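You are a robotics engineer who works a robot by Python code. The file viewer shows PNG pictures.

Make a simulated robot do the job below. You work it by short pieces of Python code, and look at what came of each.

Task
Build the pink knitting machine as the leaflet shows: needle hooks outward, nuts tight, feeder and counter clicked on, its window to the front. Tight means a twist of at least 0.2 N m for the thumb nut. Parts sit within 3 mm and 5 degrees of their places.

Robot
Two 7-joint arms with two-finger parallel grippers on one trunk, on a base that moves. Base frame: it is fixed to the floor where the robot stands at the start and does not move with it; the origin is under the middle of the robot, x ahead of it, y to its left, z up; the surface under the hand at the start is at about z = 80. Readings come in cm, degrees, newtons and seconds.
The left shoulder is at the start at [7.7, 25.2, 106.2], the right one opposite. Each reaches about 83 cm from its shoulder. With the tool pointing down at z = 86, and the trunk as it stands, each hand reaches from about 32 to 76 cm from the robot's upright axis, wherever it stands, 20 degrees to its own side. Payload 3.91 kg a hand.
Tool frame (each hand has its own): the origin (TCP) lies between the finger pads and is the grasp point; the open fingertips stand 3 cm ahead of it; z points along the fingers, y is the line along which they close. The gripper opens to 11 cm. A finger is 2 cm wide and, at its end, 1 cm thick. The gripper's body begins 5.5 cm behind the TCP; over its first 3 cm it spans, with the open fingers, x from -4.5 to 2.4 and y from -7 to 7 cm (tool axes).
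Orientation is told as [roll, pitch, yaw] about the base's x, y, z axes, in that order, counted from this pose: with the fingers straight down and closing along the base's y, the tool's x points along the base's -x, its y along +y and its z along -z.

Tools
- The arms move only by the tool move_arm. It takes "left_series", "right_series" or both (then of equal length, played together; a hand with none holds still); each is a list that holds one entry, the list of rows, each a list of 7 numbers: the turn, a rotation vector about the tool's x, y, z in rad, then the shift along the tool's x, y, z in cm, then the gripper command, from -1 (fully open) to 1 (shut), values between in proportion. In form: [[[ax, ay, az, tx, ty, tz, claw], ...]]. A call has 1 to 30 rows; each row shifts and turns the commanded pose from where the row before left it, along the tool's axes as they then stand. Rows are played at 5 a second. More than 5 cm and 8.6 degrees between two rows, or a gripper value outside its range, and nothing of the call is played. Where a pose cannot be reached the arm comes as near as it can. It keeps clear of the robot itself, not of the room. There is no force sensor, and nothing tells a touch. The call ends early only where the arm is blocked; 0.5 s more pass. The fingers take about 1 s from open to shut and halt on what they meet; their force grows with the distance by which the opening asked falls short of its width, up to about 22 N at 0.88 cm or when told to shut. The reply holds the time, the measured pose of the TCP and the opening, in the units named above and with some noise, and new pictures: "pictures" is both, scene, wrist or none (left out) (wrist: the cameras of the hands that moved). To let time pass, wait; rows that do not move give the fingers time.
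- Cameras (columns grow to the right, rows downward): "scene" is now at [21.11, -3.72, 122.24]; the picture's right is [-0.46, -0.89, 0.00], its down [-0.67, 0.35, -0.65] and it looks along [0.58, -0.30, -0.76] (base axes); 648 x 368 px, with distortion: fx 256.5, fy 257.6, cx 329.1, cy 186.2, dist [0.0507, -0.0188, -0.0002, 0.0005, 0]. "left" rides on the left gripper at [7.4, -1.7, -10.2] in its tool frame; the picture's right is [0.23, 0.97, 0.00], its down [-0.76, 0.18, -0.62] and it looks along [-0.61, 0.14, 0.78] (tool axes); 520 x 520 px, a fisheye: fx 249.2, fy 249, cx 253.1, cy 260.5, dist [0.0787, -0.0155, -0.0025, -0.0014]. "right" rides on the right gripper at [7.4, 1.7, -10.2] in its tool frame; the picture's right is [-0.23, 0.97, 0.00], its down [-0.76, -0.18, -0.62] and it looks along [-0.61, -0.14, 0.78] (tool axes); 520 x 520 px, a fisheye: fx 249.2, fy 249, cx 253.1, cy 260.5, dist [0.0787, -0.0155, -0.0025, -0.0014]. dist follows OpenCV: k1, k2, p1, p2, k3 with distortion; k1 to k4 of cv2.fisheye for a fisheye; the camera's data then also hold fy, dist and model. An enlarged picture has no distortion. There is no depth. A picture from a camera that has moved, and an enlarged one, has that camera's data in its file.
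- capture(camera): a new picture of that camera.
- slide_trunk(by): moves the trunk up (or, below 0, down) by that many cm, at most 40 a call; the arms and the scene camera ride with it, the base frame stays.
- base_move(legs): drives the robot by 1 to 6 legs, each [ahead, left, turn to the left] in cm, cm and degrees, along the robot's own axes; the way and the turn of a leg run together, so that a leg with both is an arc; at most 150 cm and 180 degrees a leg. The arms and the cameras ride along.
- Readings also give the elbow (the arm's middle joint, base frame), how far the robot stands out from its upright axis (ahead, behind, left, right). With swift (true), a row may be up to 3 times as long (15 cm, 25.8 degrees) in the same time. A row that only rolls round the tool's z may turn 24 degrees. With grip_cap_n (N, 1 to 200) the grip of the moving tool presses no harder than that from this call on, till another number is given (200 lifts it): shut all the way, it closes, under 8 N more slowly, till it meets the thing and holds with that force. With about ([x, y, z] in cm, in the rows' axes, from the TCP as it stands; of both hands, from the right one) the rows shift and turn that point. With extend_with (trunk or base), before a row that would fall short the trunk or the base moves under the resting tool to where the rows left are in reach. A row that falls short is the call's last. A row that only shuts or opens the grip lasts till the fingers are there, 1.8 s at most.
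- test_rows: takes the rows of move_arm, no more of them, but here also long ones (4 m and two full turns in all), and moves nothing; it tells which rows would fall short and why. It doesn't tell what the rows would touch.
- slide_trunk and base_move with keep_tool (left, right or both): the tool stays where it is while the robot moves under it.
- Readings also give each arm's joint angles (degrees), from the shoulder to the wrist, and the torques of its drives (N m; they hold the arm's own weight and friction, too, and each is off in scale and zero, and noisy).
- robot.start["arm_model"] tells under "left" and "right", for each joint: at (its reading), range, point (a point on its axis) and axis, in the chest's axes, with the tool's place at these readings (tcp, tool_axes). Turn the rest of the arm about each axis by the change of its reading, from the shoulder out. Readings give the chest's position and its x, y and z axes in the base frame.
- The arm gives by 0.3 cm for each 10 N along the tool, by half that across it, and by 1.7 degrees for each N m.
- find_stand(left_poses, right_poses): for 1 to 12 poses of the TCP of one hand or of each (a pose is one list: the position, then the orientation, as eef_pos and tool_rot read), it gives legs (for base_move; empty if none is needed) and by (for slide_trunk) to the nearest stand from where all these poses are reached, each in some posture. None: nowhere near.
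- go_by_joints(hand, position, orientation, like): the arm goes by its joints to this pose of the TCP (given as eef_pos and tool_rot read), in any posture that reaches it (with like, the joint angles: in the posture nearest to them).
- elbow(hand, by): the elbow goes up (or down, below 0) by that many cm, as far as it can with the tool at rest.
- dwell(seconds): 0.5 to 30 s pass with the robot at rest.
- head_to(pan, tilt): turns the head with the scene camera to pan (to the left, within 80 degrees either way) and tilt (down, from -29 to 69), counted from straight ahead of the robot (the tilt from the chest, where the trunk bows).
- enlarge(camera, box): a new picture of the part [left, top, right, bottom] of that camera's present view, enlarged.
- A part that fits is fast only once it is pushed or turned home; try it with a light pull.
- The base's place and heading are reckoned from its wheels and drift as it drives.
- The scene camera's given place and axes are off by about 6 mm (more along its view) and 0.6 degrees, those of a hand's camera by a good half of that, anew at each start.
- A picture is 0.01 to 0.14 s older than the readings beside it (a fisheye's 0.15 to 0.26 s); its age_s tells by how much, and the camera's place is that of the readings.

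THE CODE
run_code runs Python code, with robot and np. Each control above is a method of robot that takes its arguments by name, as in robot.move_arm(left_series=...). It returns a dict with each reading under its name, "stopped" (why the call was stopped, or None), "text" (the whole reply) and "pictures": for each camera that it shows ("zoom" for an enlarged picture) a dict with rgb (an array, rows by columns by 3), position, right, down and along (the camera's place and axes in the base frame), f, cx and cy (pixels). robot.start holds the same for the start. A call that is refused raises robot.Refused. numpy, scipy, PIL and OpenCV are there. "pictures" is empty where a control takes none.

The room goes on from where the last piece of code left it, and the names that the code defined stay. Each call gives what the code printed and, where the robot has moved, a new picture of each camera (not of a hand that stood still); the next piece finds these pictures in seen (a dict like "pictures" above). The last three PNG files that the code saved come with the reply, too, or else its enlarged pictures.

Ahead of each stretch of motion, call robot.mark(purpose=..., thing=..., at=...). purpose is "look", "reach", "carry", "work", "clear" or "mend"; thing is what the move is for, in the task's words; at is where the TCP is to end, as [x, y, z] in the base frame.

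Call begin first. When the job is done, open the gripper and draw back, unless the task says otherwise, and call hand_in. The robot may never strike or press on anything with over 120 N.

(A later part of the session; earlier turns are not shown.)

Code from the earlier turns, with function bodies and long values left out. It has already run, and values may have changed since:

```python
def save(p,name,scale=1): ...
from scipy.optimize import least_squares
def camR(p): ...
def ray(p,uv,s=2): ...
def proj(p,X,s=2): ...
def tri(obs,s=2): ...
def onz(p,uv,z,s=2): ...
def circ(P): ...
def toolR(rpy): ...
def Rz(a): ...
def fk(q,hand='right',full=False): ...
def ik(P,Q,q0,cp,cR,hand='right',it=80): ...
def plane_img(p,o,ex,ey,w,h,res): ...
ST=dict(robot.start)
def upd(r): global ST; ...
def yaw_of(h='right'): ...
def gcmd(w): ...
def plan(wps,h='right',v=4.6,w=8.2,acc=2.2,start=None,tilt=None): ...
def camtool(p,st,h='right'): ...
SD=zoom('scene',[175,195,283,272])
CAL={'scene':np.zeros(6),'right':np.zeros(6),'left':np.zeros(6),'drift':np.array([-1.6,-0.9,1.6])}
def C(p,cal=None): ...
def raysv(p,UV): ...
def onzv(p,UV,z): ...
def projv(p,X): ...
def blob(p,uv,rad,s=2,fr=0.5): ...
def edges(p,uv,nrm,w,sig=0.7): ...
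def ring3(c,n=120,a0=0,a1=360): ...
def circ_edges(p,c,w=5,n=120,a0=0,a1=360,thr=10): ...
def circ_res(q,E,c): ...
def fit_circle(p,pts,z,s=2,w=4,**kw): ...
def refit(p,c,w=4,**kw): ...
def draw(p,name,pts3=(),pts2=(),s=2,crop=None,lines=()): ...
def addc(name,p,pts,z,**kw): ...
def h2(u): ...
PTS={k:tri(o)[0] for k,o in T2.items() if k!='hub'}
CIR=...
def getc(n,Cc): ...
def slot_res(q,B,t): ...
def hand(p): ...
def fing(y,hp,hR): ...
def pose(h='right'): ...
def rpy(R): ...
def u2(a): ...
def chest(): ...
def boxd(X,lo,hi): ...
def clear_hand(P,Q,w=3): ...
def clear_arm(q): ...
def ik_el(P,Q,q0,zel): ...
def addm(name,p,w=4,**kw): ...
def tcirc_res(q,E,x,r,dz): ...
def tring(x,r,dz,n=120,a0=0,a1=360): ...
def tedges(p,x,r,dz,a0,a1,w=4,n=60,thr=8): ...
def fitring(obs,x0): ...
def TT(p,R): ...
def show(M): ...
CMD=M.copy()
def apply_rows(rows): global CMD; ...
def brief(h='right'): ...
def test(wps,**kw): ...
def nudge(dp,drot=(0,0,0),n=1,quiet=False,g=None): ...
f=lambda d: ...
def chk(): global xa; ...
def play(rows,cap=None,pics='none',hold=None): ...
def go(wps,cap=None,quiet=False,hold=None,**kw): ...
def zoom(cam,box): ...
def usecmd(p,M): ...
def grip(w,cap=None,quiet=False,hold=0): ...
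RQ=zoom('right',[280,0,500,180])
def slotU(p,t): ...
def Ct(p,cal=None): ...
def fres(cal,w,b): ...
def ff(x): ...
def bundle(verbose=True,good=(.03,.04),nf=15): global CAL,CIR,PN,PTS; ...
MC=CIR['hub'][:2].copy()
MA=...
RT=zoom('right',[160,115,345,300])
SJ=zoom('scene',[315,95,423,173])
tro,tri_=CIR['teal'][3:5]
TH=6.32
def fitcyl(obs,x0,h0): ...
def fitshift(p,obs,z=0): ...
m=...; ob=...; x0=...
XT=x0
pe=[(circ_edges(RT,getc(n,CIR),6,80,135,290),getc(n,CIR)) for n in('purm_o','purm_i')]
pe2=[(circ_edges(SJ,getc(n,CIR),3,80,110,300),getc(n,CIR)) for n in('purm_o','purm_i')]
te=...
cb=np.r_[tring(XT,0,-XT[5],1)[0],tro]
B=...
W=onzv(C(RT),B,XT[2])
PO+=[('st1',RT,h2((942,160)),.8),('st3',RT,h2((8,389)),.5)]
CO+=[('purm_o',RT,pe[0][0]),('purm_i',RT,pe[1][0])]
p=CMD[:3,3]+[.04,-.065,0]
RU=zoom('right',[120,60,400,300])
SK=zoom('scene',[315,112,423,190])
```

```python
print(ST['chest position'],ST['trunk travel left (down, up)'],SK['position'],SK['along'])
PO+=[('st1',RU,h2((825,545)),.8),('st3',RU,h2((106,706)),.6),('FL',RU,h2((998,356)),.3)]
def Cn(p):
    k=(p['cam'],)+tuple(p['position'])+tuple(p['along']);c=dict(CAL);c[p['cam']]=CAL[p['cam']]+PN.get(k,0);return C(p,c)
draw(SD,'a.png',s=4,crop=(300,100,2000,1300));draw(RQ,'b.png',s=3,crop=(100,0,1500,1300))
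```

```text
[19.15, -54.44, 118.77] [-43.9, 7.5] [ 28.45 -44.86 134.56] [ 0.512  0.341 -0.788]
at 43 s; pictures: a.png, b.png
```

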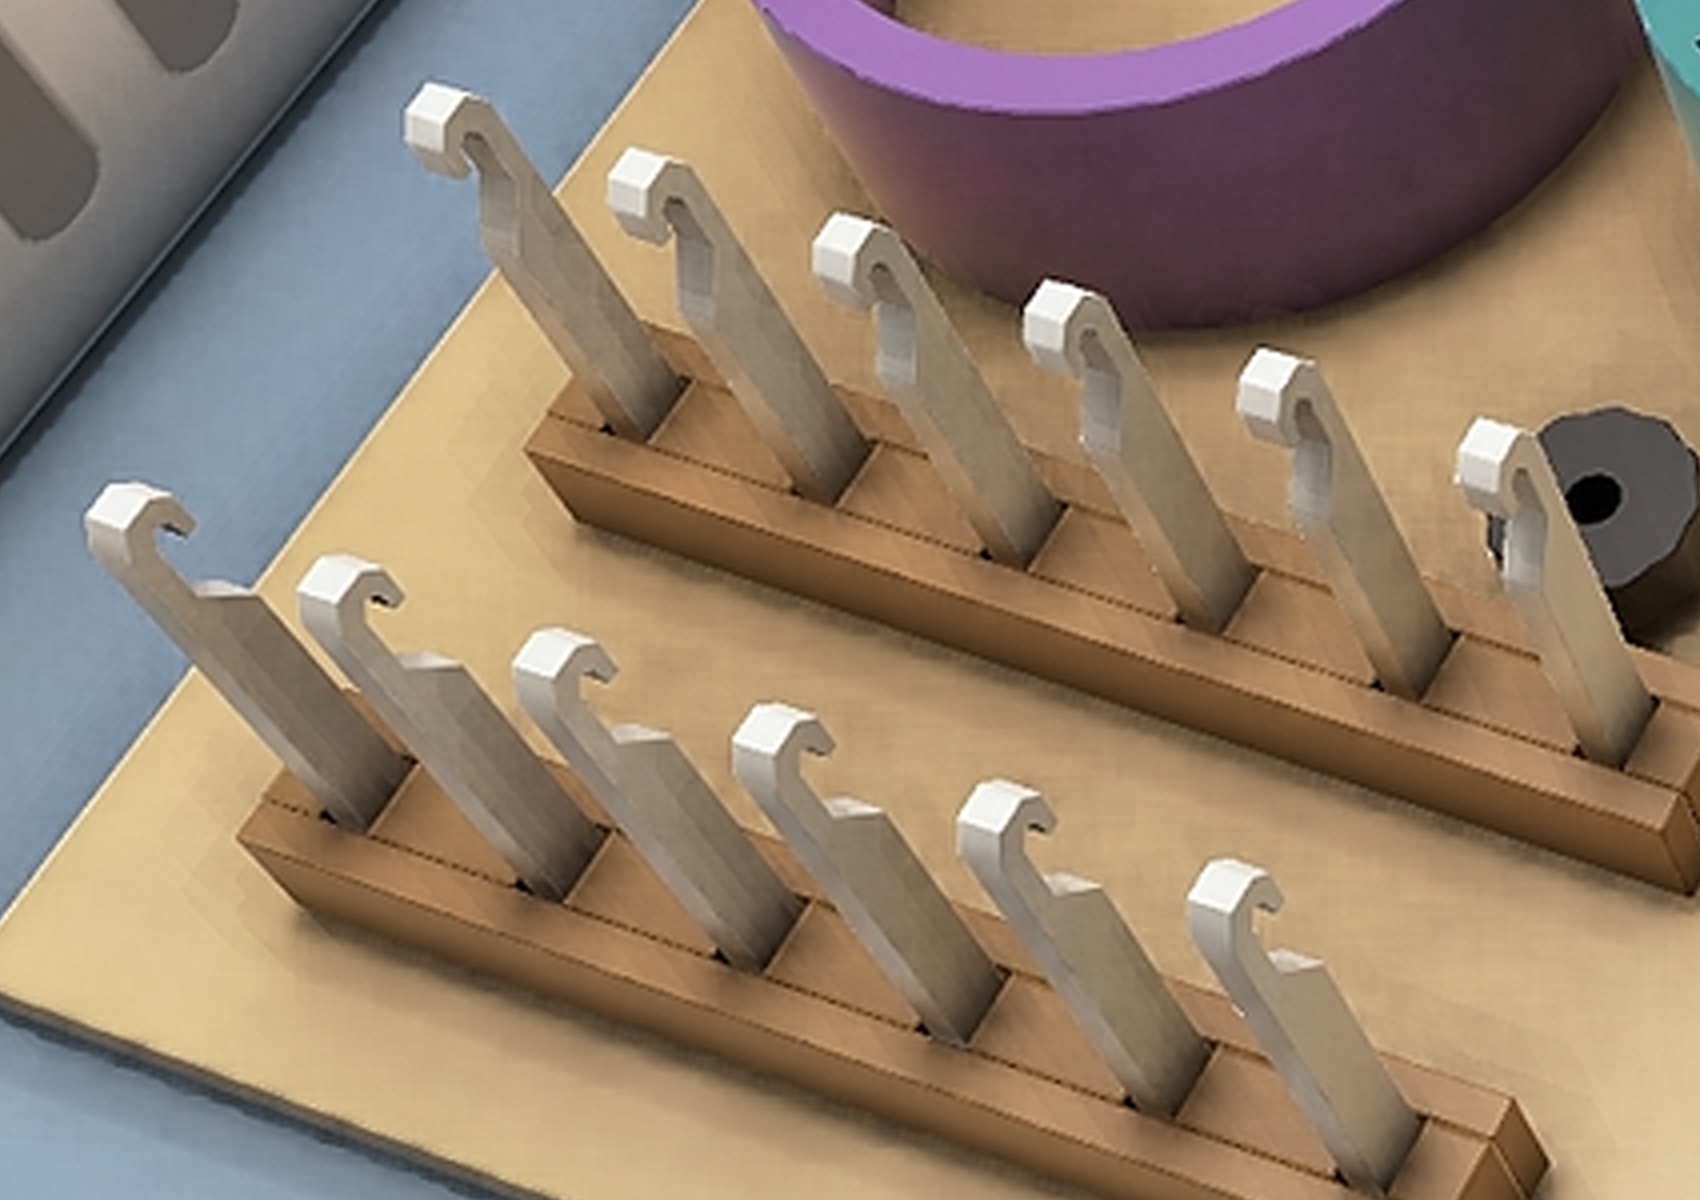

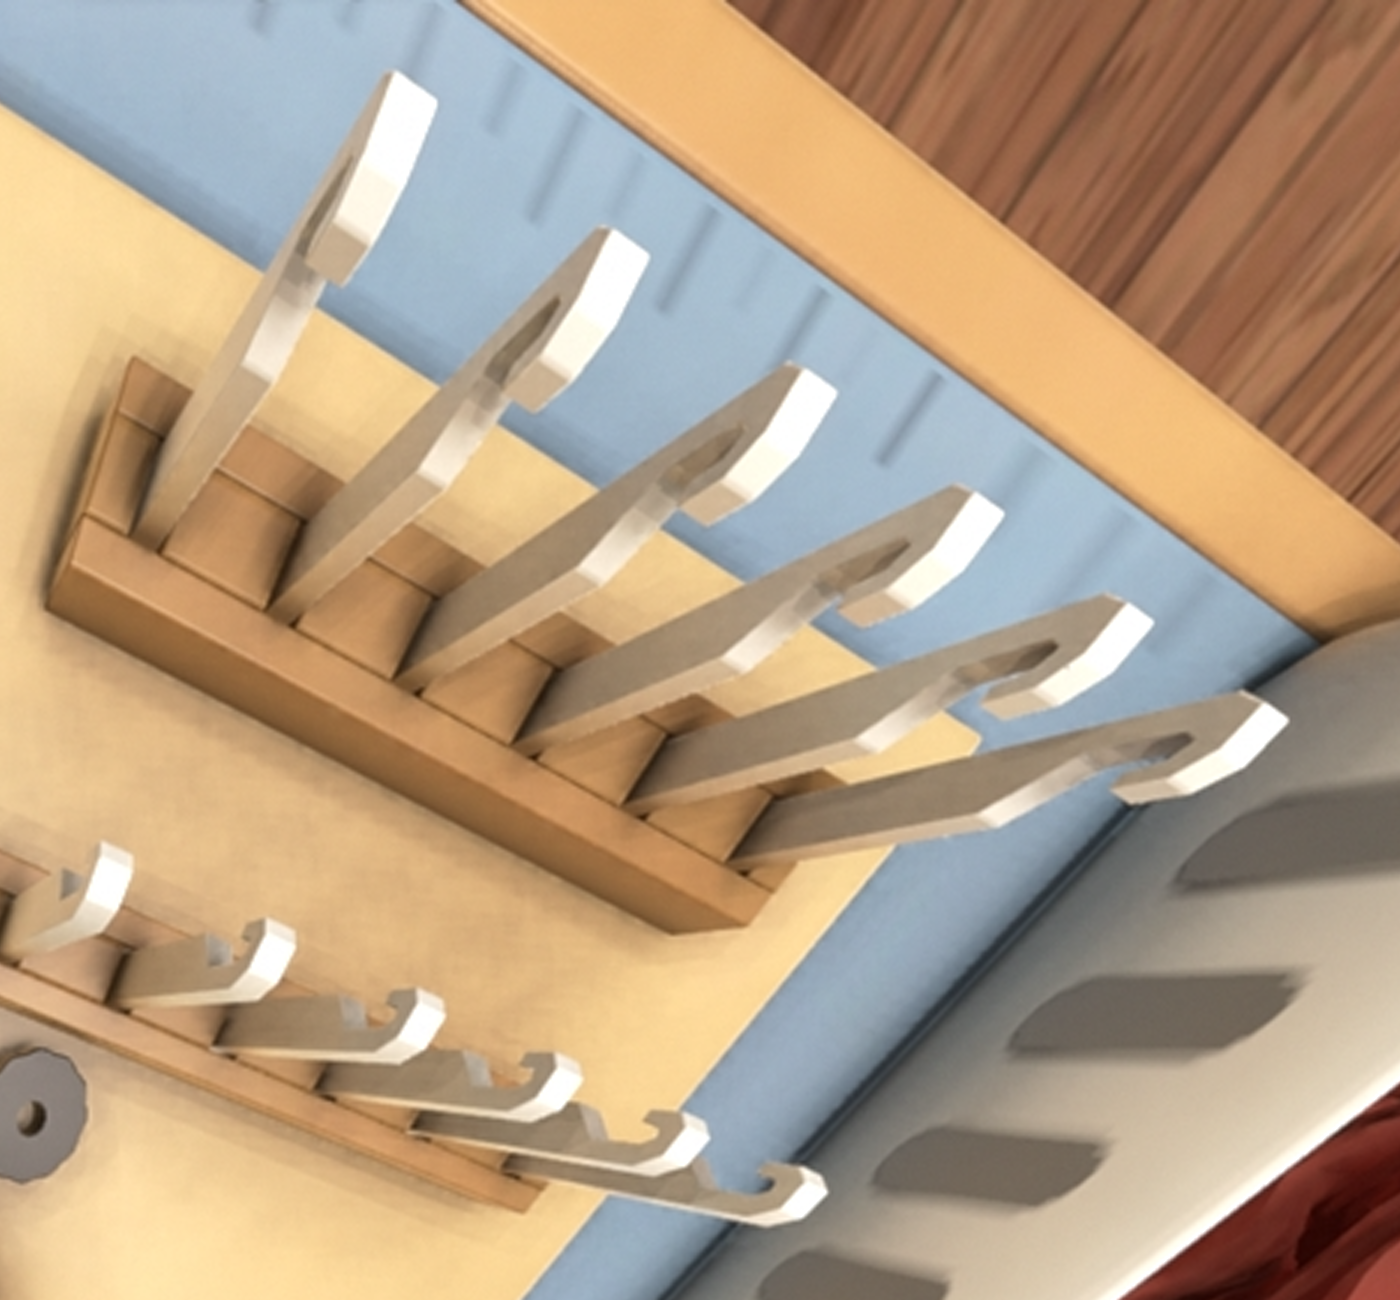

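```python
nS=[(1228,875),(999,797),(773,718),(553,644),(337,571),(127,497)];fS=[(1492,434),(1276,364),(1061,296),(852,229),(646,164),(444,99)]
nR=[(404,112),(616,262),(803,395),(971,512),(1121,620),(1256,714)];fR=[(113,866),(277,939),(425,1009),(561,1072),(689,1130),(806,1184)]
NT={}
for nm,A_,B_ in(('n',nS,nR),('f',fS,fR)):
    for i in range(6):
        a=(np.array(A_[i])+[300.5,100.5])/4-.5;b=(np.array(B_[i])+[100.5,.5])/3-.5
        X,e_=tri([(Cn(SD),a),(Cn(RQ),b)],1);NT[nm+str(i)]=X;print(nm,i,X,e_)
for nm in'nf':
    d=NT[nm+'5']-NT[nm+'0'];print(np.linalg.norm(d)/5,np.degrees(np.arctan2(d[1],d[0]))-90)
```

```text
n 0 [ 36.714 -19.117  89.228] [0.026 0.026]
n 1 [ 36.042 -16.672  89.247] [0.005 0.005]
n 2 [ 35.376 -14.222  89.276] [0.034 0.034]
n 3 [ 34.688 -11.773  89.268] [0.057 0.057]
n 4 [33.999 -9.288 89.238] [0.073 0.073]
n 5 [33.328 -6.846 89.248] [0.107 0.107]
f 0 [ 41.684 -17.823  89.363] [0.035 0.035]
f 1 [ 41.019 -15.429  89.443] [0.019 0.019]
f 2 [ 40.356 -12.98   89.419] [0.023 0.023]
f 3 [ 39.693 -10.534  89.39 ] [0.057 0.057]
f 4 [39.013 -8.054 89.351] [0.075 0.075]
f 5 [38.34  -5.558 89.303] [0.1 0.1]
2.5460847497457637 15.424408869235023
2.5425668574778237 15.251178825619519
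at 43 s; pictures: none, as the robot has not moved
```

```python
RY=15.3
robot.mark(purpose='clear',thing='teal cylinder',at=list(CMD[:3,3]+[0,0,6]))
grip(9.9,quiet=True)
N0=NT['n0']
robot.mark(purpose='reach',thing='needle 1',at=[N0[0],N0[1],90.8])
p=CMD[:3,3].copy()
go([dict(p=np.r_[p[:2],96],b=2,v=3),dict(p=np.r_[N0[:2],96],yaw=RY,g=1.8,b=2),dict(p=np.r_[N0[:2],93.0],v=2)])
RV=zoom('right',[195,130,315,250]);save(RV,'a.png',2)
SL=zoom('scene',[315,112,423,190]);save(SL,'b.png',2)
RW=zoom('right',[200,30,450,280]);save(RW,'c.png',2)
```

```text
t 47.1 pos [ 36.933 -19.048  92.864] rpy [-0.24  0.02 15.35] err [ 0.219  0.069 -0.136] [-0.24 -0.04  0.05] w 1.84 q [126.2, 6.6, -116.3, 98.4, 101.7, -64.3, 132.0] elz 124.81 tq [15.98, 2.51, 7.23, -1.03, 0.0, -0.05, -0.01]
at 47 s; pictures: scene, right, a.png, b.png, c.png
```

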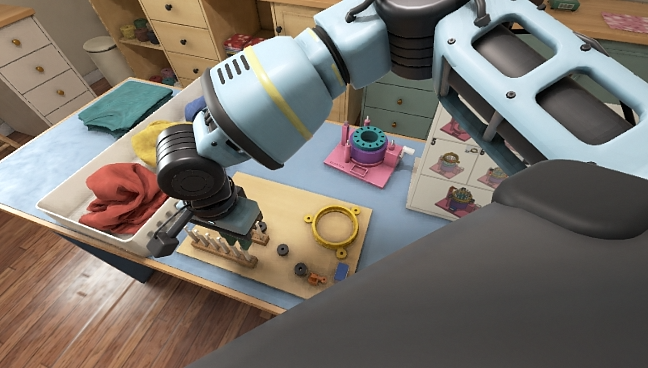

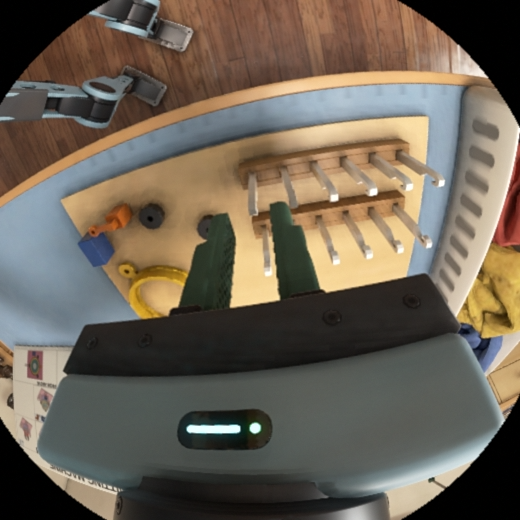

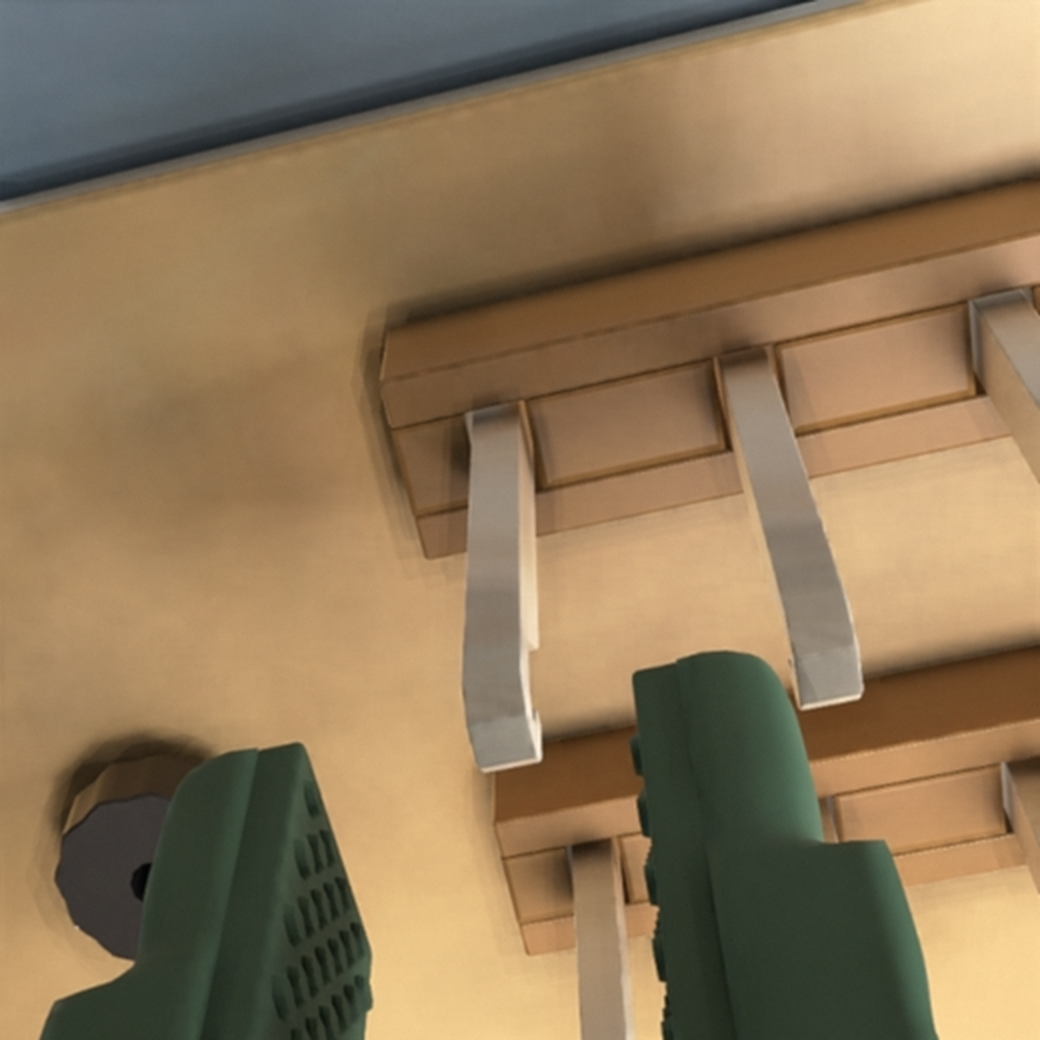

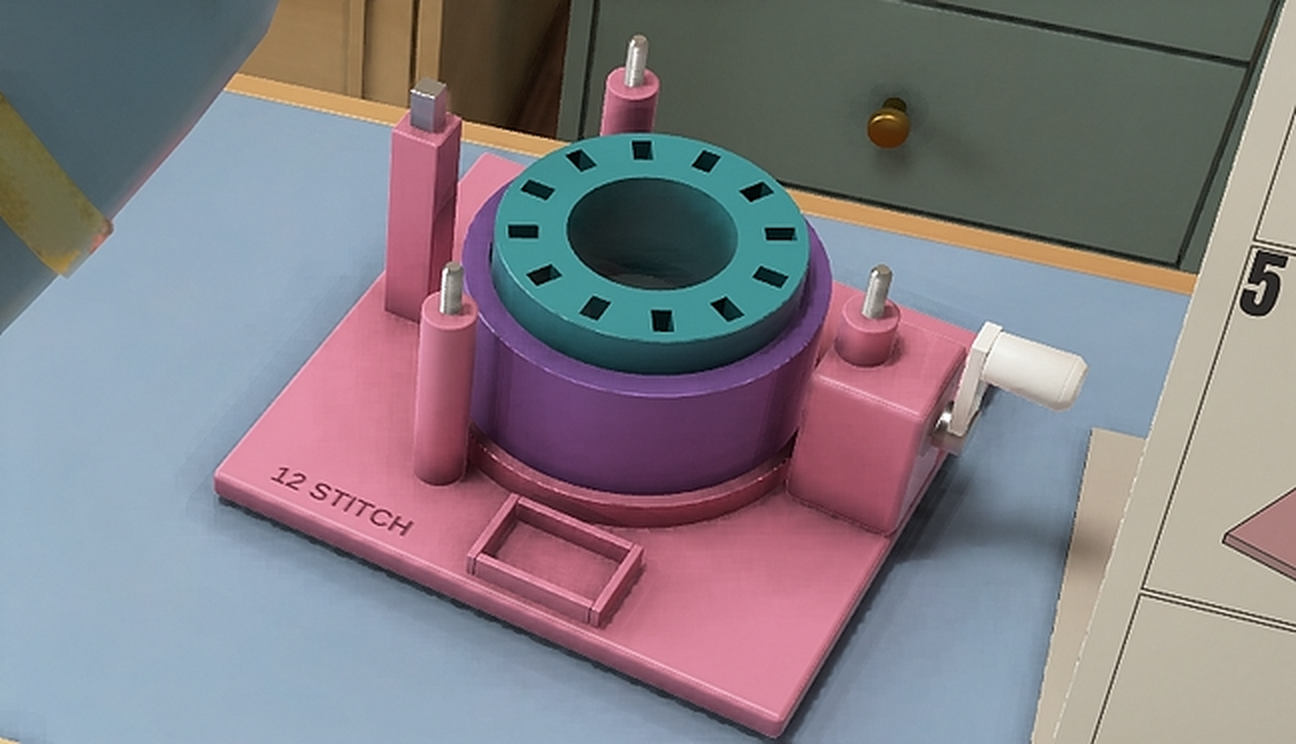

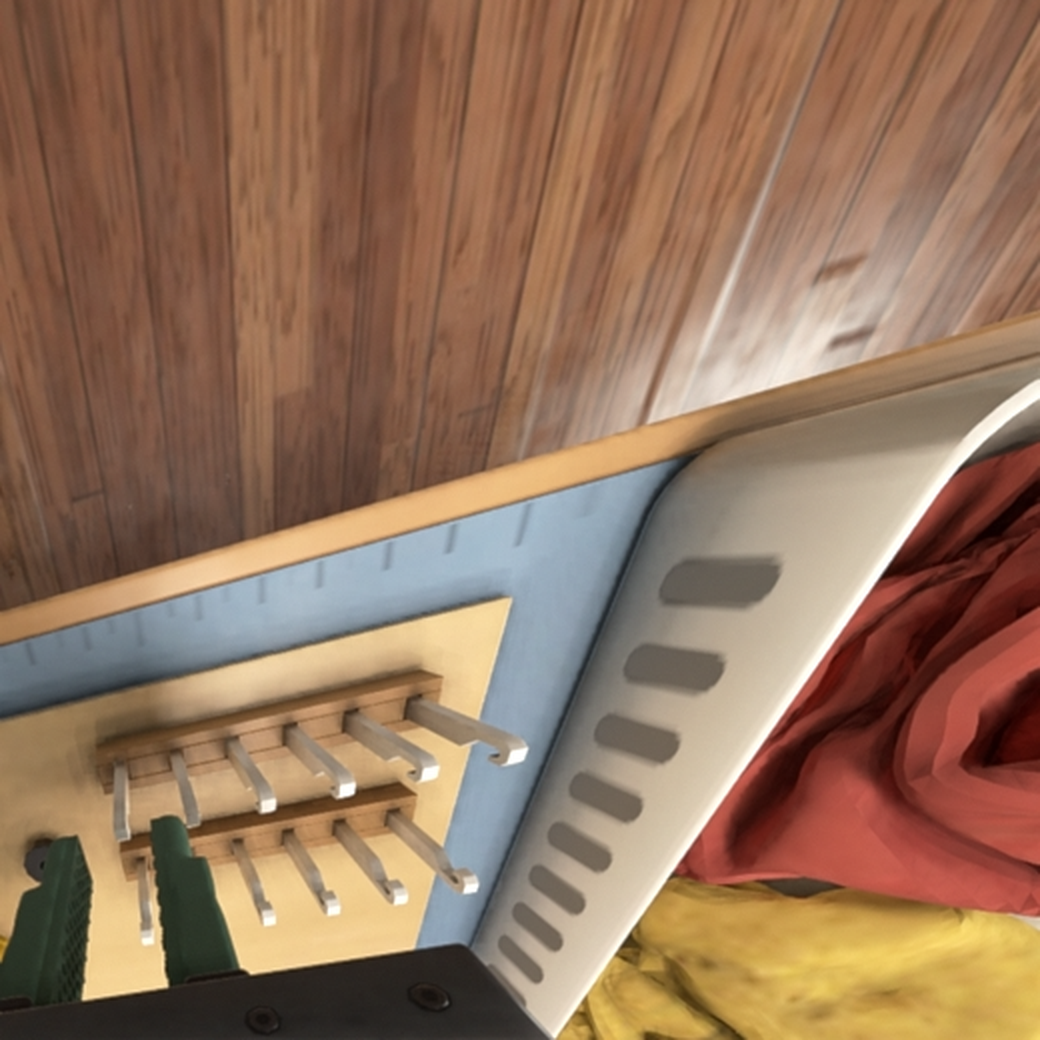

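```python
def tool(X,M=None):M=CMD if M is None else M;return (np.array(X)-M[:3,3])@M[:3,:3]
q=C(RV)
for nm,u,z in [('top0',(506,740),89.3),('top0 farL',(484,772),89.28),('top0 farR',(541,762),89.28),('backL',(464,690),88.95),('backR',(519,680),88.95),('baseL',(469,411),82.2),('baseR',(517,403),82.2),('top1',(828,680),89.3),('hookR',(537,650),86.9)]:
    X=onz(q,u,z);print(nm,X,tool(X))
RX=zoom('right',[300,130,460,270]);save(RX,'a.png',2)
SM=zoom('scene',[175,195,283,272]);save(SM,'b.png',2)
```

```text
top0 [ 36.405 -19.03   89.3  ] [0.275 0.166 3.7  ]
top0 farL [ 36.701 -19.19   89.28 ] [ 0.031 -0.067  3.72 ]
top0 farR [ 36.595 -18.746  89.28 ] [0.017 0.389 3.72 ]
backL [ 36.168 -19.369  88.95 ] [ 0.593 -0.098  4.05 ]
backR [ 36.065 -18.942  88.95 ] [0.58 0.34 4.05]
baseL [ 36.281 -19.409  82.2  ] [ 0.494 -0.167 10.8  ]
baseR [ 36.176 -18.906  82.2  ] [ 0.463  0.346 10.8  ]
top1 [ 35.795 -16.601  89.3  ] [0.222 2.67  3.7  ]
hookR [ 36.764 -18.733  86.9  ] [-0.15   0.357  6.1  ]
at 47 s; pictures: a.png, b.png
```

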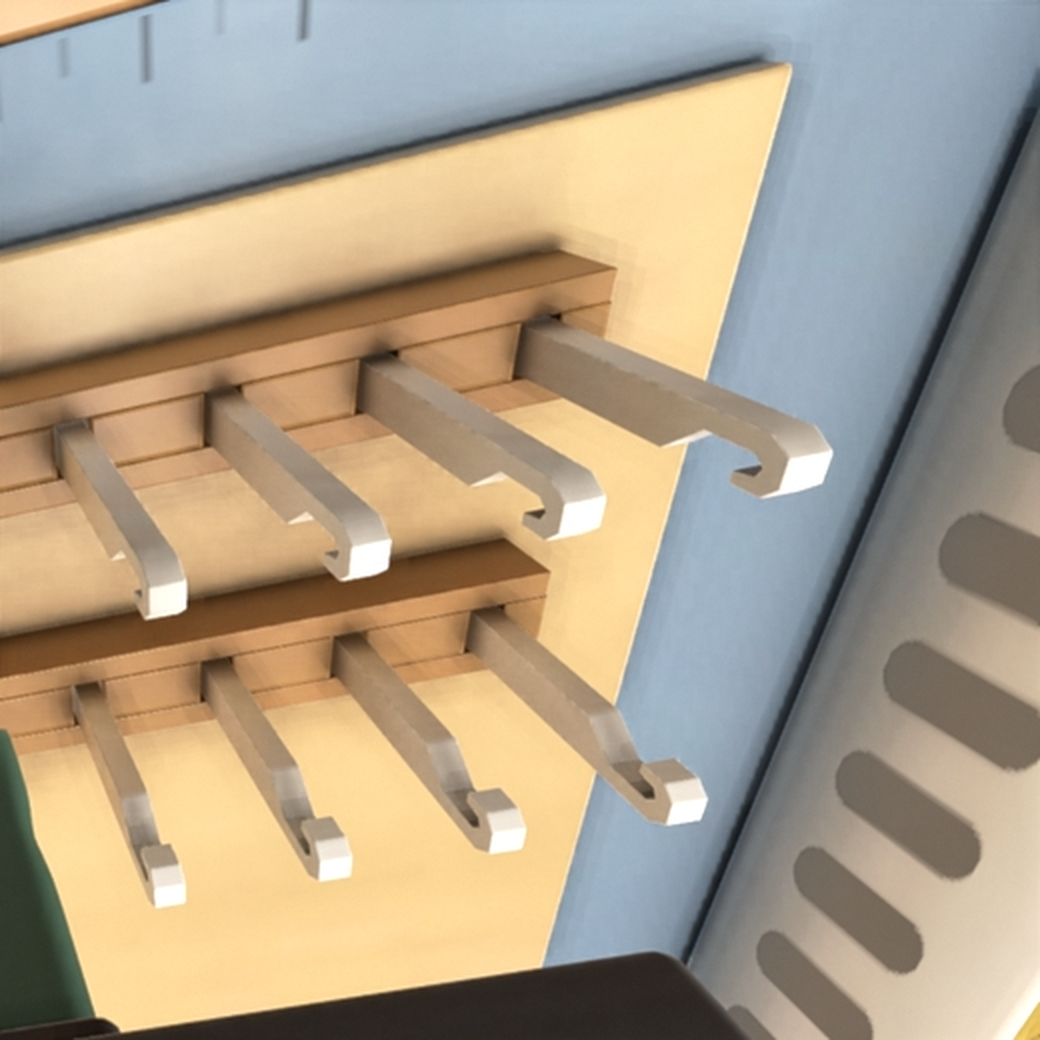

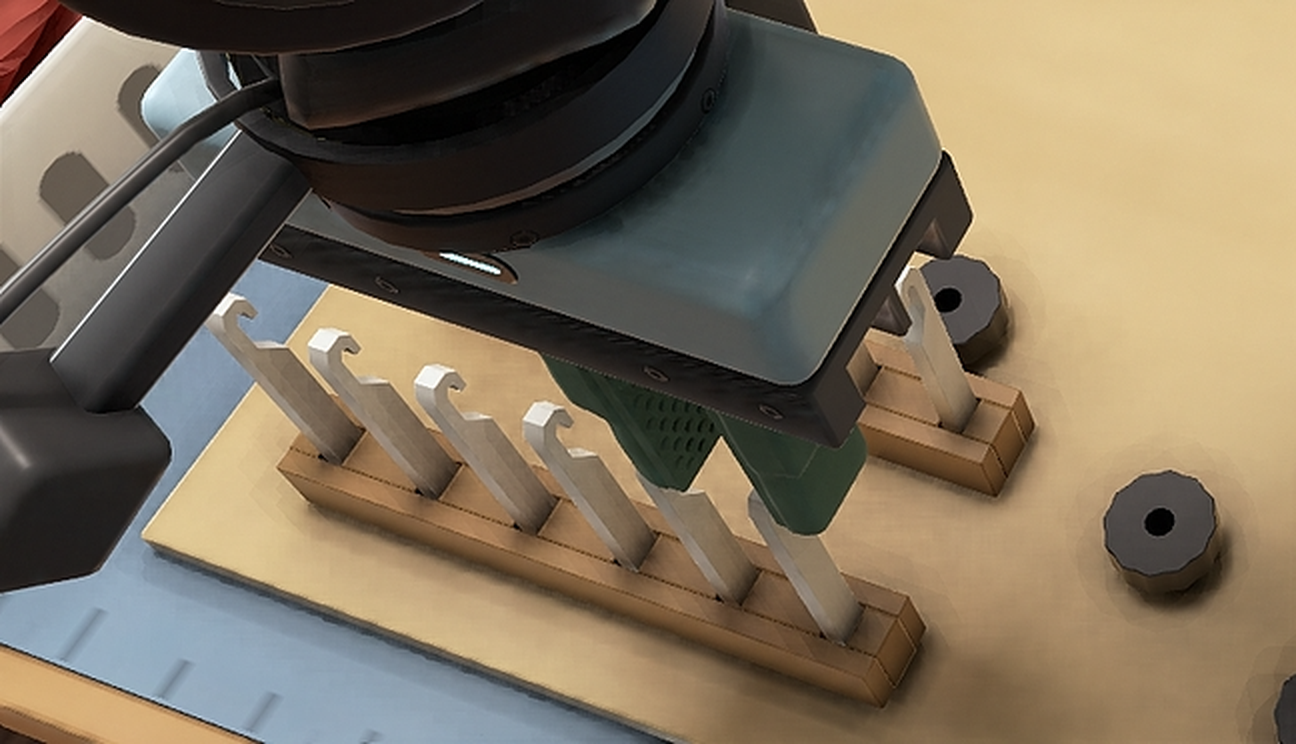

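```python
nX={'n2':(167,598),'n3':(368,558),'n4':(580,515),'n5':(806,470),'f2':(169,890),'f3':(333,863),'f4':(505,834),'f5':(686,805)}
for k,u in nX.items():
    i=int(k[1]);A_,B_=(nS,nR) if k[0]=='n' else (fS,fR)
    b=(np.array(B_[i])+[100.5,.5])/3-.5
    X,e_=tri([(C(RX),h2(u)),(Cn(RQ),b)],1);print(k,X,e_,onz(C(RX),u,89.2)-NT[k])
```

```text
n2 [ 35.21  -14.092  89.02 ] [0.054 0.054] [-0.233  0.119 -0.076]
n3 [ 34.533 -11.625  89.045] [0.07 0.07] [-0.2    0.141 -0.068]
n4 [33.853 -9.136 89.048] [0.079 0.079] [-0.179  0.137 -0.038]
n5 [33.166 -6.666 89.068] [0.116 0.116] [-0.177  0.215 -0.048]
f2 [ 40.22  -12.744  89.002] [0.042 0.042] [-0.275  0.189 -0.219]
f3 [ 39.552 -10.27   89.   ] [0.056 0.056] [-0.264  0.2   -0.19 ]
f4 [38.866 -7.778 89.004] [0.061 0.061] [-0.254  0.193 -0.151]
f5 [38.19  -5.28  89.012] [0.085 0.085] [-0.231  0.208 -0.103]
at 47 s; pictures: none, as the robot has not moved
```

```python
NP={}
for i in range(6):
    NP['n%d'%i]=np.array([36.564,-19.02,90.5])+2.555*i*u2(RY+90)
    NP['f%d'%i]=np.array([41.56,-17.70,90.5])+2.555*i*u2(RY+90)
print(NP['n5'],NP['f5'])
CIR['tm']=np.r_[MC,87.45,CIR['teal'][3:6],MA]
c,E=refit(SL,getc('tm_o',CIR),4);print(c)
go([dict(p=np.r_[NP['n0'][:2],92.2],b=.4,v=1),dict(p=NP['n0'],v=1.2)],hold=0)
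grip(0,hold=1)
G1=zoom('right',[200,140,300,240]);save(G1,'a.png',2)
```

```text
[33.193 -6.698 90.5  ] [38.189 -5.378 90.5  ]
[ 79.676 -23.417  87.45    4.517]
t 48.1 pos [ 36.778 -19.016  90.589] rpy [-0.26 -0.01 15.45] err [0.214 0.004 0.089] [-0.25 -0.07  0.15] w 1.84 q [123.6, 5.7, -117.7, 97.1, 99.2, -62.8, 132.6] elz 123.08 tq [16.14, 1.64, 6.95, -0.7, -0.04, 0.05, 0.07] 
t 48.8 pos [ 36.768 -19.011  90.599] rpy [-0.23 -0.01 15.45] err [0.204 0.009 0.099] [-0.22 -0.07  0.15] w 0.44 q [123.6, 5.7, -117.7, 97.2, 99.2, -62.8, 132.6] elz 123.08 tq [15.72, 1.54, 6.85, -0.79, -0.02, 0.0, 0.04]
at 49 s; pictures: scene, right, a.png
```

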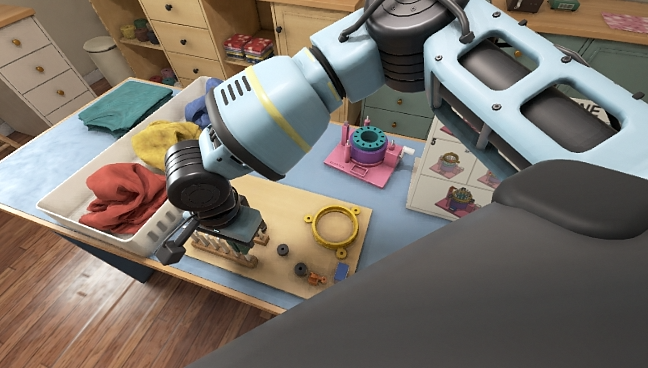

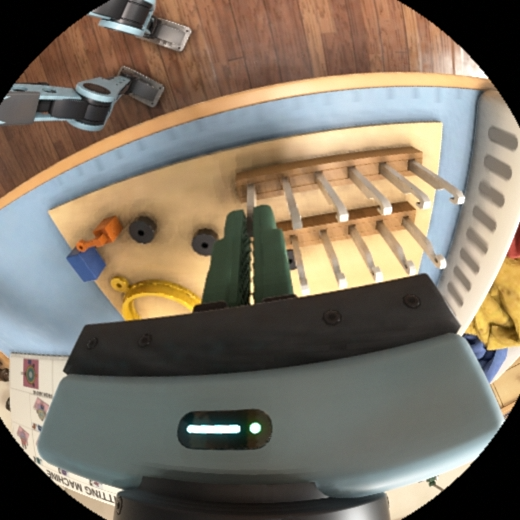

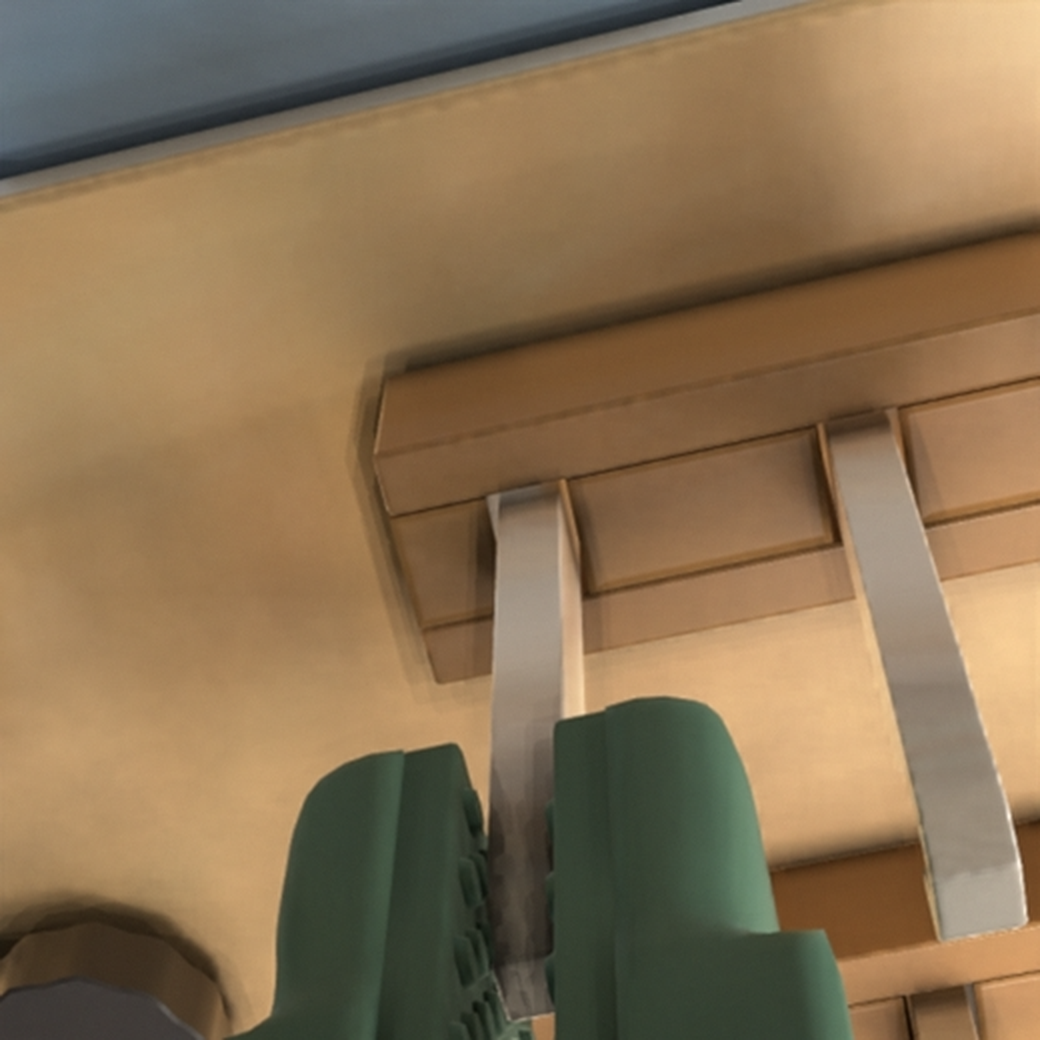

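```python
def slot(phi):return np.r_[CIR['tm'][:2],CIR['tm'][2]]+CIR['tm'][5]*u2(phi)
phi=MA;S=slot(phi)
robot.mark(purpose='carry',thing='needle 1',at=[S[0],S[1],94])
p=CMD[:3,3].copy()
wp=[dict(p=p+[0,0,2.0],v=1.2),dict(p=p+[0,0,11.5],b=2.5),dict(p=np.r_[S[:2],102],yaw=phi,b=2.5),dict(p=np.r_[S[:2],97.5],v=2)]
test(wp);go(wp)
print(clear_arm(ST['right_joint angles']))
H1=zoom('right',[205,140,295,230]);save(H1,'a.png',2)
H1w=zoom('right',[170,60,350,240]);save(H1w,'c.png',2)
SN=zoom('scene',[330,95,420,160]);save(SN,'b.png',2)
```

```text
17 every row is in reach
t 52.7 pos [ 83.554 -23.225  97.519] rpy [ 0.11 -0.09  3.38] err [ 0.195 -0.071  0.019] [ 0.11 -0.08  0.03] w 0.44 q [123.6, 42.4, -117.8, 59.2, 107.8, -77.7, 71.0] elz 122.13 tq [18.04, -2.22, 6.29, -1.65, 0.05, -0.05, 0.02] 
6.258117583322171
at 53 s; pictures: scene, right, a.png, c.png, b.png
```

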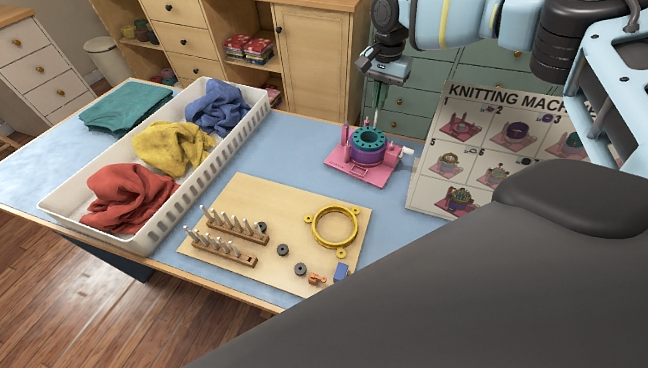

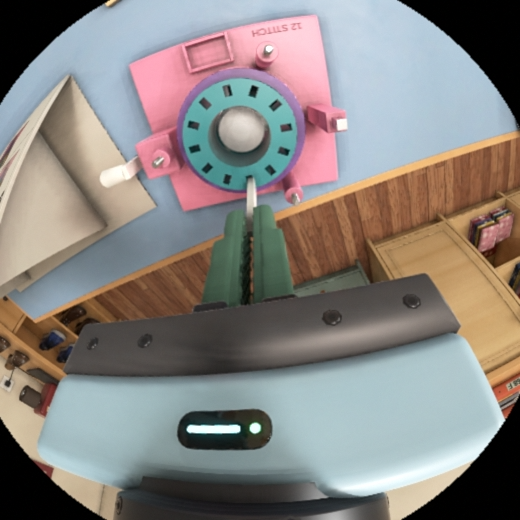

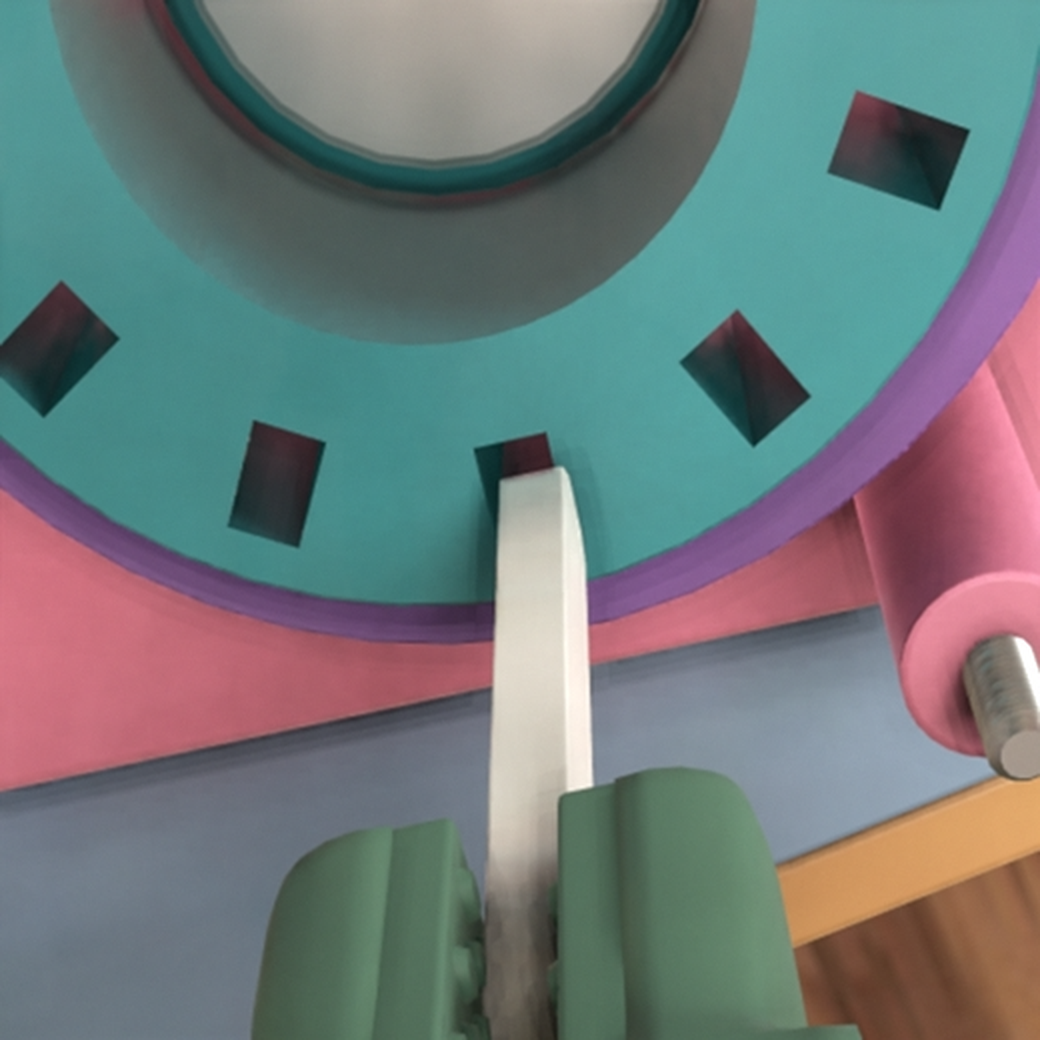

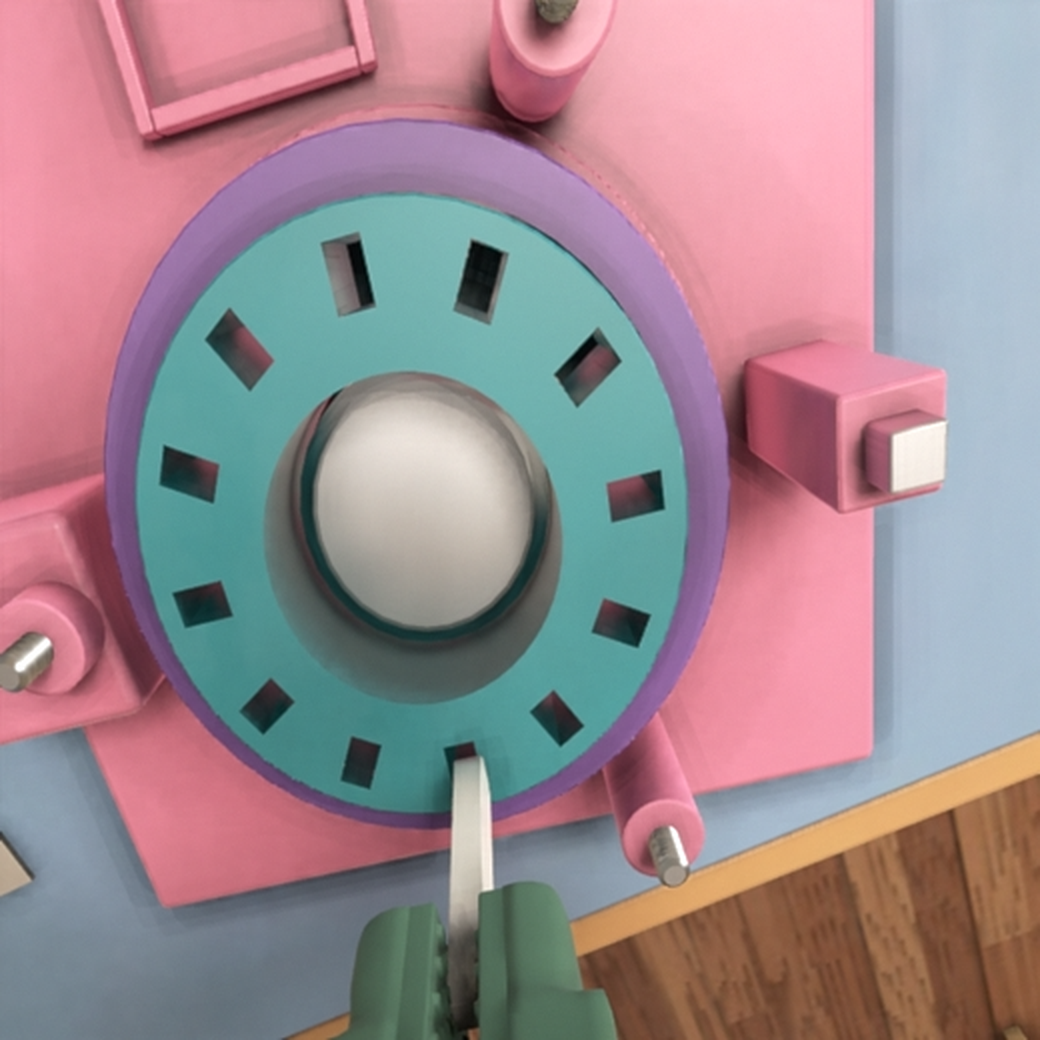

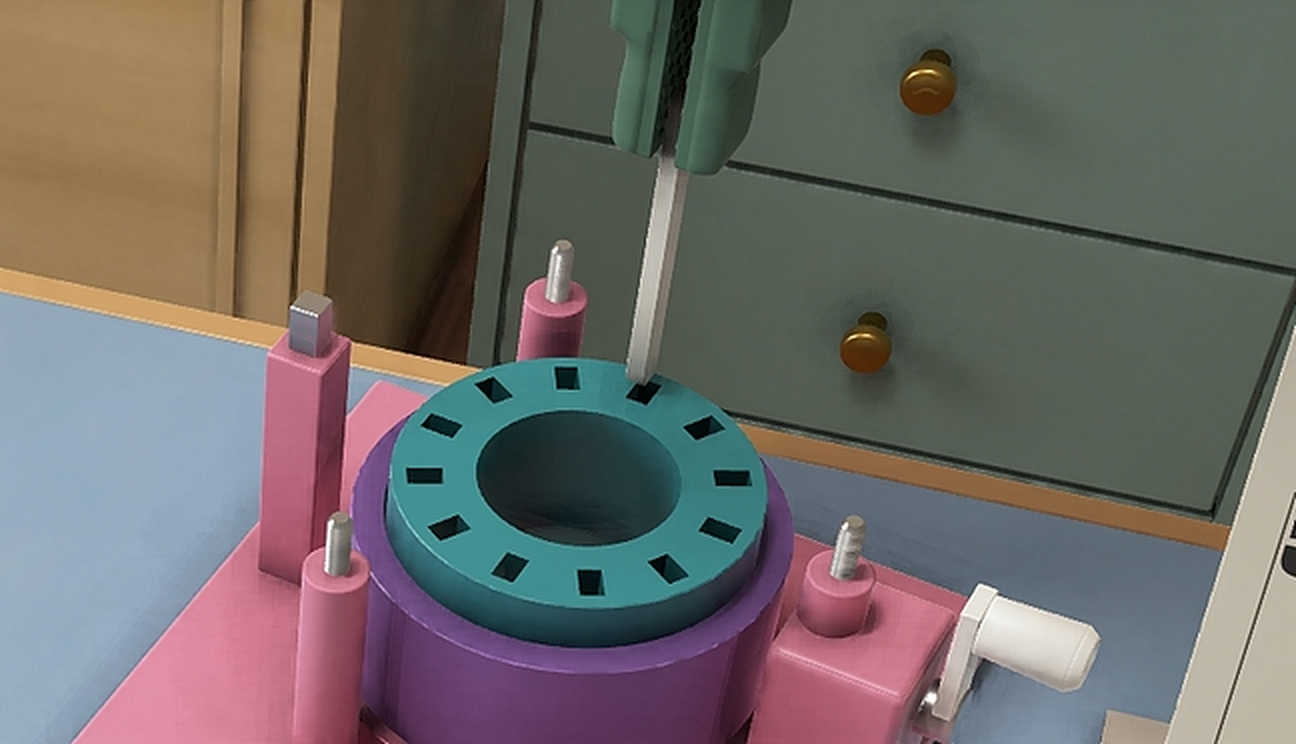

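```python
SLr,SLt=0.87,0.58
def slotsegs(t,ks=range(12)):
    out=[]
    for k in ks:
        a=t[3]+30*k;er,et=u2(a),u2(a+90);c=np.r_[t[:3]]+CIR['tm'][5]*er
        cs=[c+er*SLr/2*i+et*SLt/2*j for i,j in((-1,-1),(1,-1),(1,1),(-1,1))]
        out+=[(cs[i],cs[(i+1)%4]) for i in range(4)]
    return out
def seg_edges(p,segs,w,n=5,thr=8,m=.2):
    q=C(p);ts=np.linspace(m,1-m,n);U=[];N=[];I=[]
    for i,(a,b) in enumerate(segs):
        ua,ub=projv(q,[a,b]);d=(ub-ua)/np.linalg.norm(ub-ua)
        U.append(projv(q,a+ts[:,None]*(b-a)));N+=[[-d[1],d[0]]]*n;I+=[i]*n
    e,s=edges(p,np.concatenate(U),np.array(N),w);k=s>thr;return e[k],np.array(I)[k]
def seg_res(q,segs,E,I):
    A=projv(q,np.array([s[0] for s in segs]))[I];B=projv(q,np.array([s[1] for s in segs]))[I];d=B-A;d/=np.linalg.norm(d,axis=1)[:,None]
    return (E-A)[:,0]*-d[:,1]+(E-A)[:,1]*d[:,0]
def fit_teal(ps,t0=None,zsig=.2,ws=(6,3,2),ks=range(12),verbose=False):
    t=np.array(t0 if t0 is not None else np.r_[CIR['tm'][:3],CIR['tm'][6]]);z0=t[2];ro_,ri_=CIR['tm'][3:5]
    for w in ws:
        ob=[(C(p),seg_edges(p,slotsegs(t,ks),w*wf),circ_edges(p,np.r_[t[:3],ro_],w*wf,90),circ_edges(p,np.r_[t[:3],ri_],w*wf,60)) for p,wf in ps]
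        def f(t):
            sg=slotsegs(t,ks);R=[[(t[2]-z0)/zsig*.5]]
            for q,(E,I),Eo,Ei in ob:
                R.append(seg_res(q,sg,E,I))
                if len(Eo):R.append(circ_res(q,Eo,np.r_[t[:3],ro_]))
                if len(Ei):R.append(circ_res(q,Ei,np.r_[t[:3],ri_]))
            return np.concatenate(R)
        s=least_squares(f,t,loss='cauchy',f_scale=.5);t=s.x
    if verbose:print('teal',t,'med',round(np.median(abs(s.fun)),2),'inl',(abs(s.fun)<.7).sum())
    return t
tH=fit_teal([(H1w,1),(H1,2)],verbose=True);tS=fit_teal([(SN,.7)],zsig=.01,t0=np.r_[MC,87.45,MA],verbose=True)
draw(H1,'a.png',lines=[np.array(s_) for s_ in slotsegs(tH)],s=4,crop=(700,700,1400,1300));draw(SN,'b.png',s=10,crop=(2900,1550,3700,2150),lines=[np.array(s_) for s_ in slotsegs(tS)])
```

```text
teal [ 79.619 -23.521  87.398   3.107] med 0.28 inl 476
teal [ 79.696 -23.423  87.451   3.185] med 0.11 inl 368
at 53 s; pictures: a.png, b.png
```

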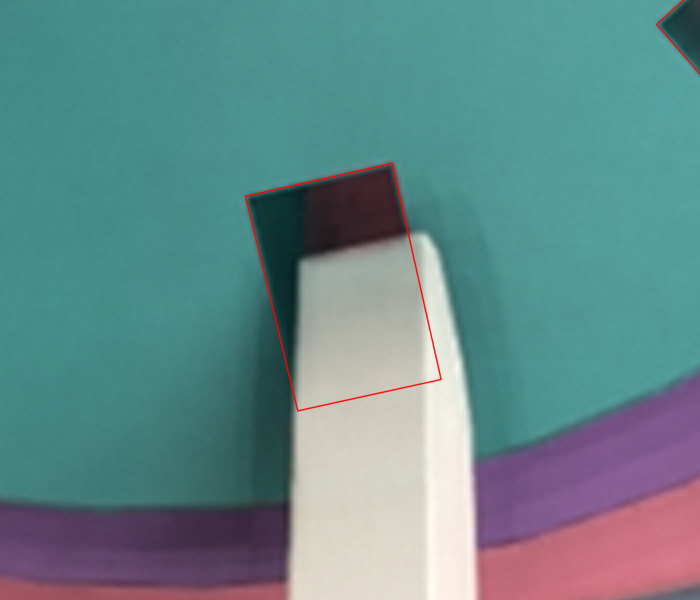

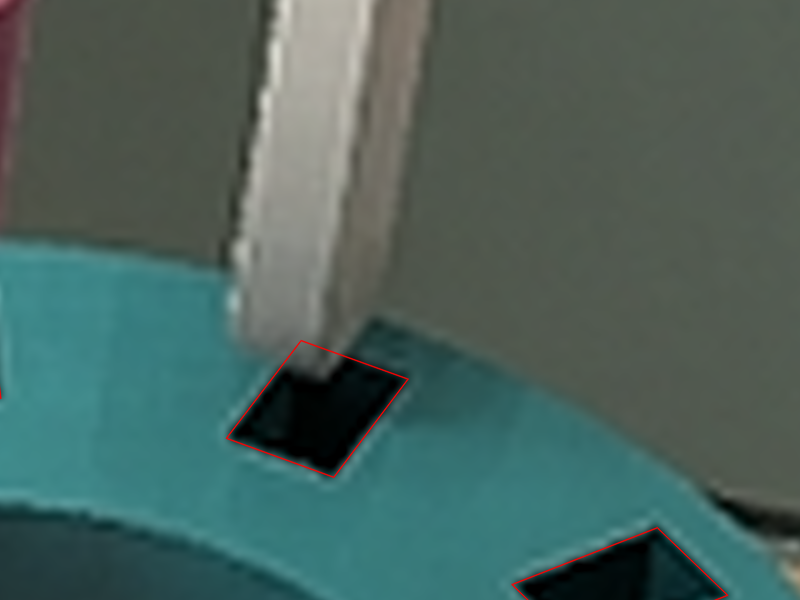

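```python
def shifted(p,d):q=C(p);q['position']=q['position']+d;return q
qS=shifted(SN,tH[:3]-tS[:3]);qH=C(H1)
hl=(np.array([1000,960])+.5)/4-.5;hr=(np.array([1127,932])+.5)/4-.5
sr=(np.array([3224,1932])+.5)/10-.5;sl=(np.array([3130,1895])+.5)/10-.5;sf=(np.array([3285,1850])+.5)/10-.5
A,e1=tri([(qH,hl),(qS,sr)],1);B,e2=tri([(qH,hr),(qS,sl)],1);print(tool(A),e1,tool(B),e2)
zt=(A[2]+B[2])/2
print('far corner',tool(onz(qS,sf,zt,1)), 'hand far', tool(onz(qH,(np.array([1171,1120])+.5)/4-.5,zt,1)))
print('slot in tool',tool(tH[:3]+CIR['tm'][5]*u2(tH[3])))
```

```text
[ 0.349 -0.265  9.693] [0.003 0.003] [0.359 0.235 9.663] [0.001 0.001]
far corner [-0.36  -0.27   9.678] hand far [-0.399  0.238  9.678]
slot in tool [ 0.06  -0.163 10.102]
at 53 s; pictures: none, as the robot has not moved
```

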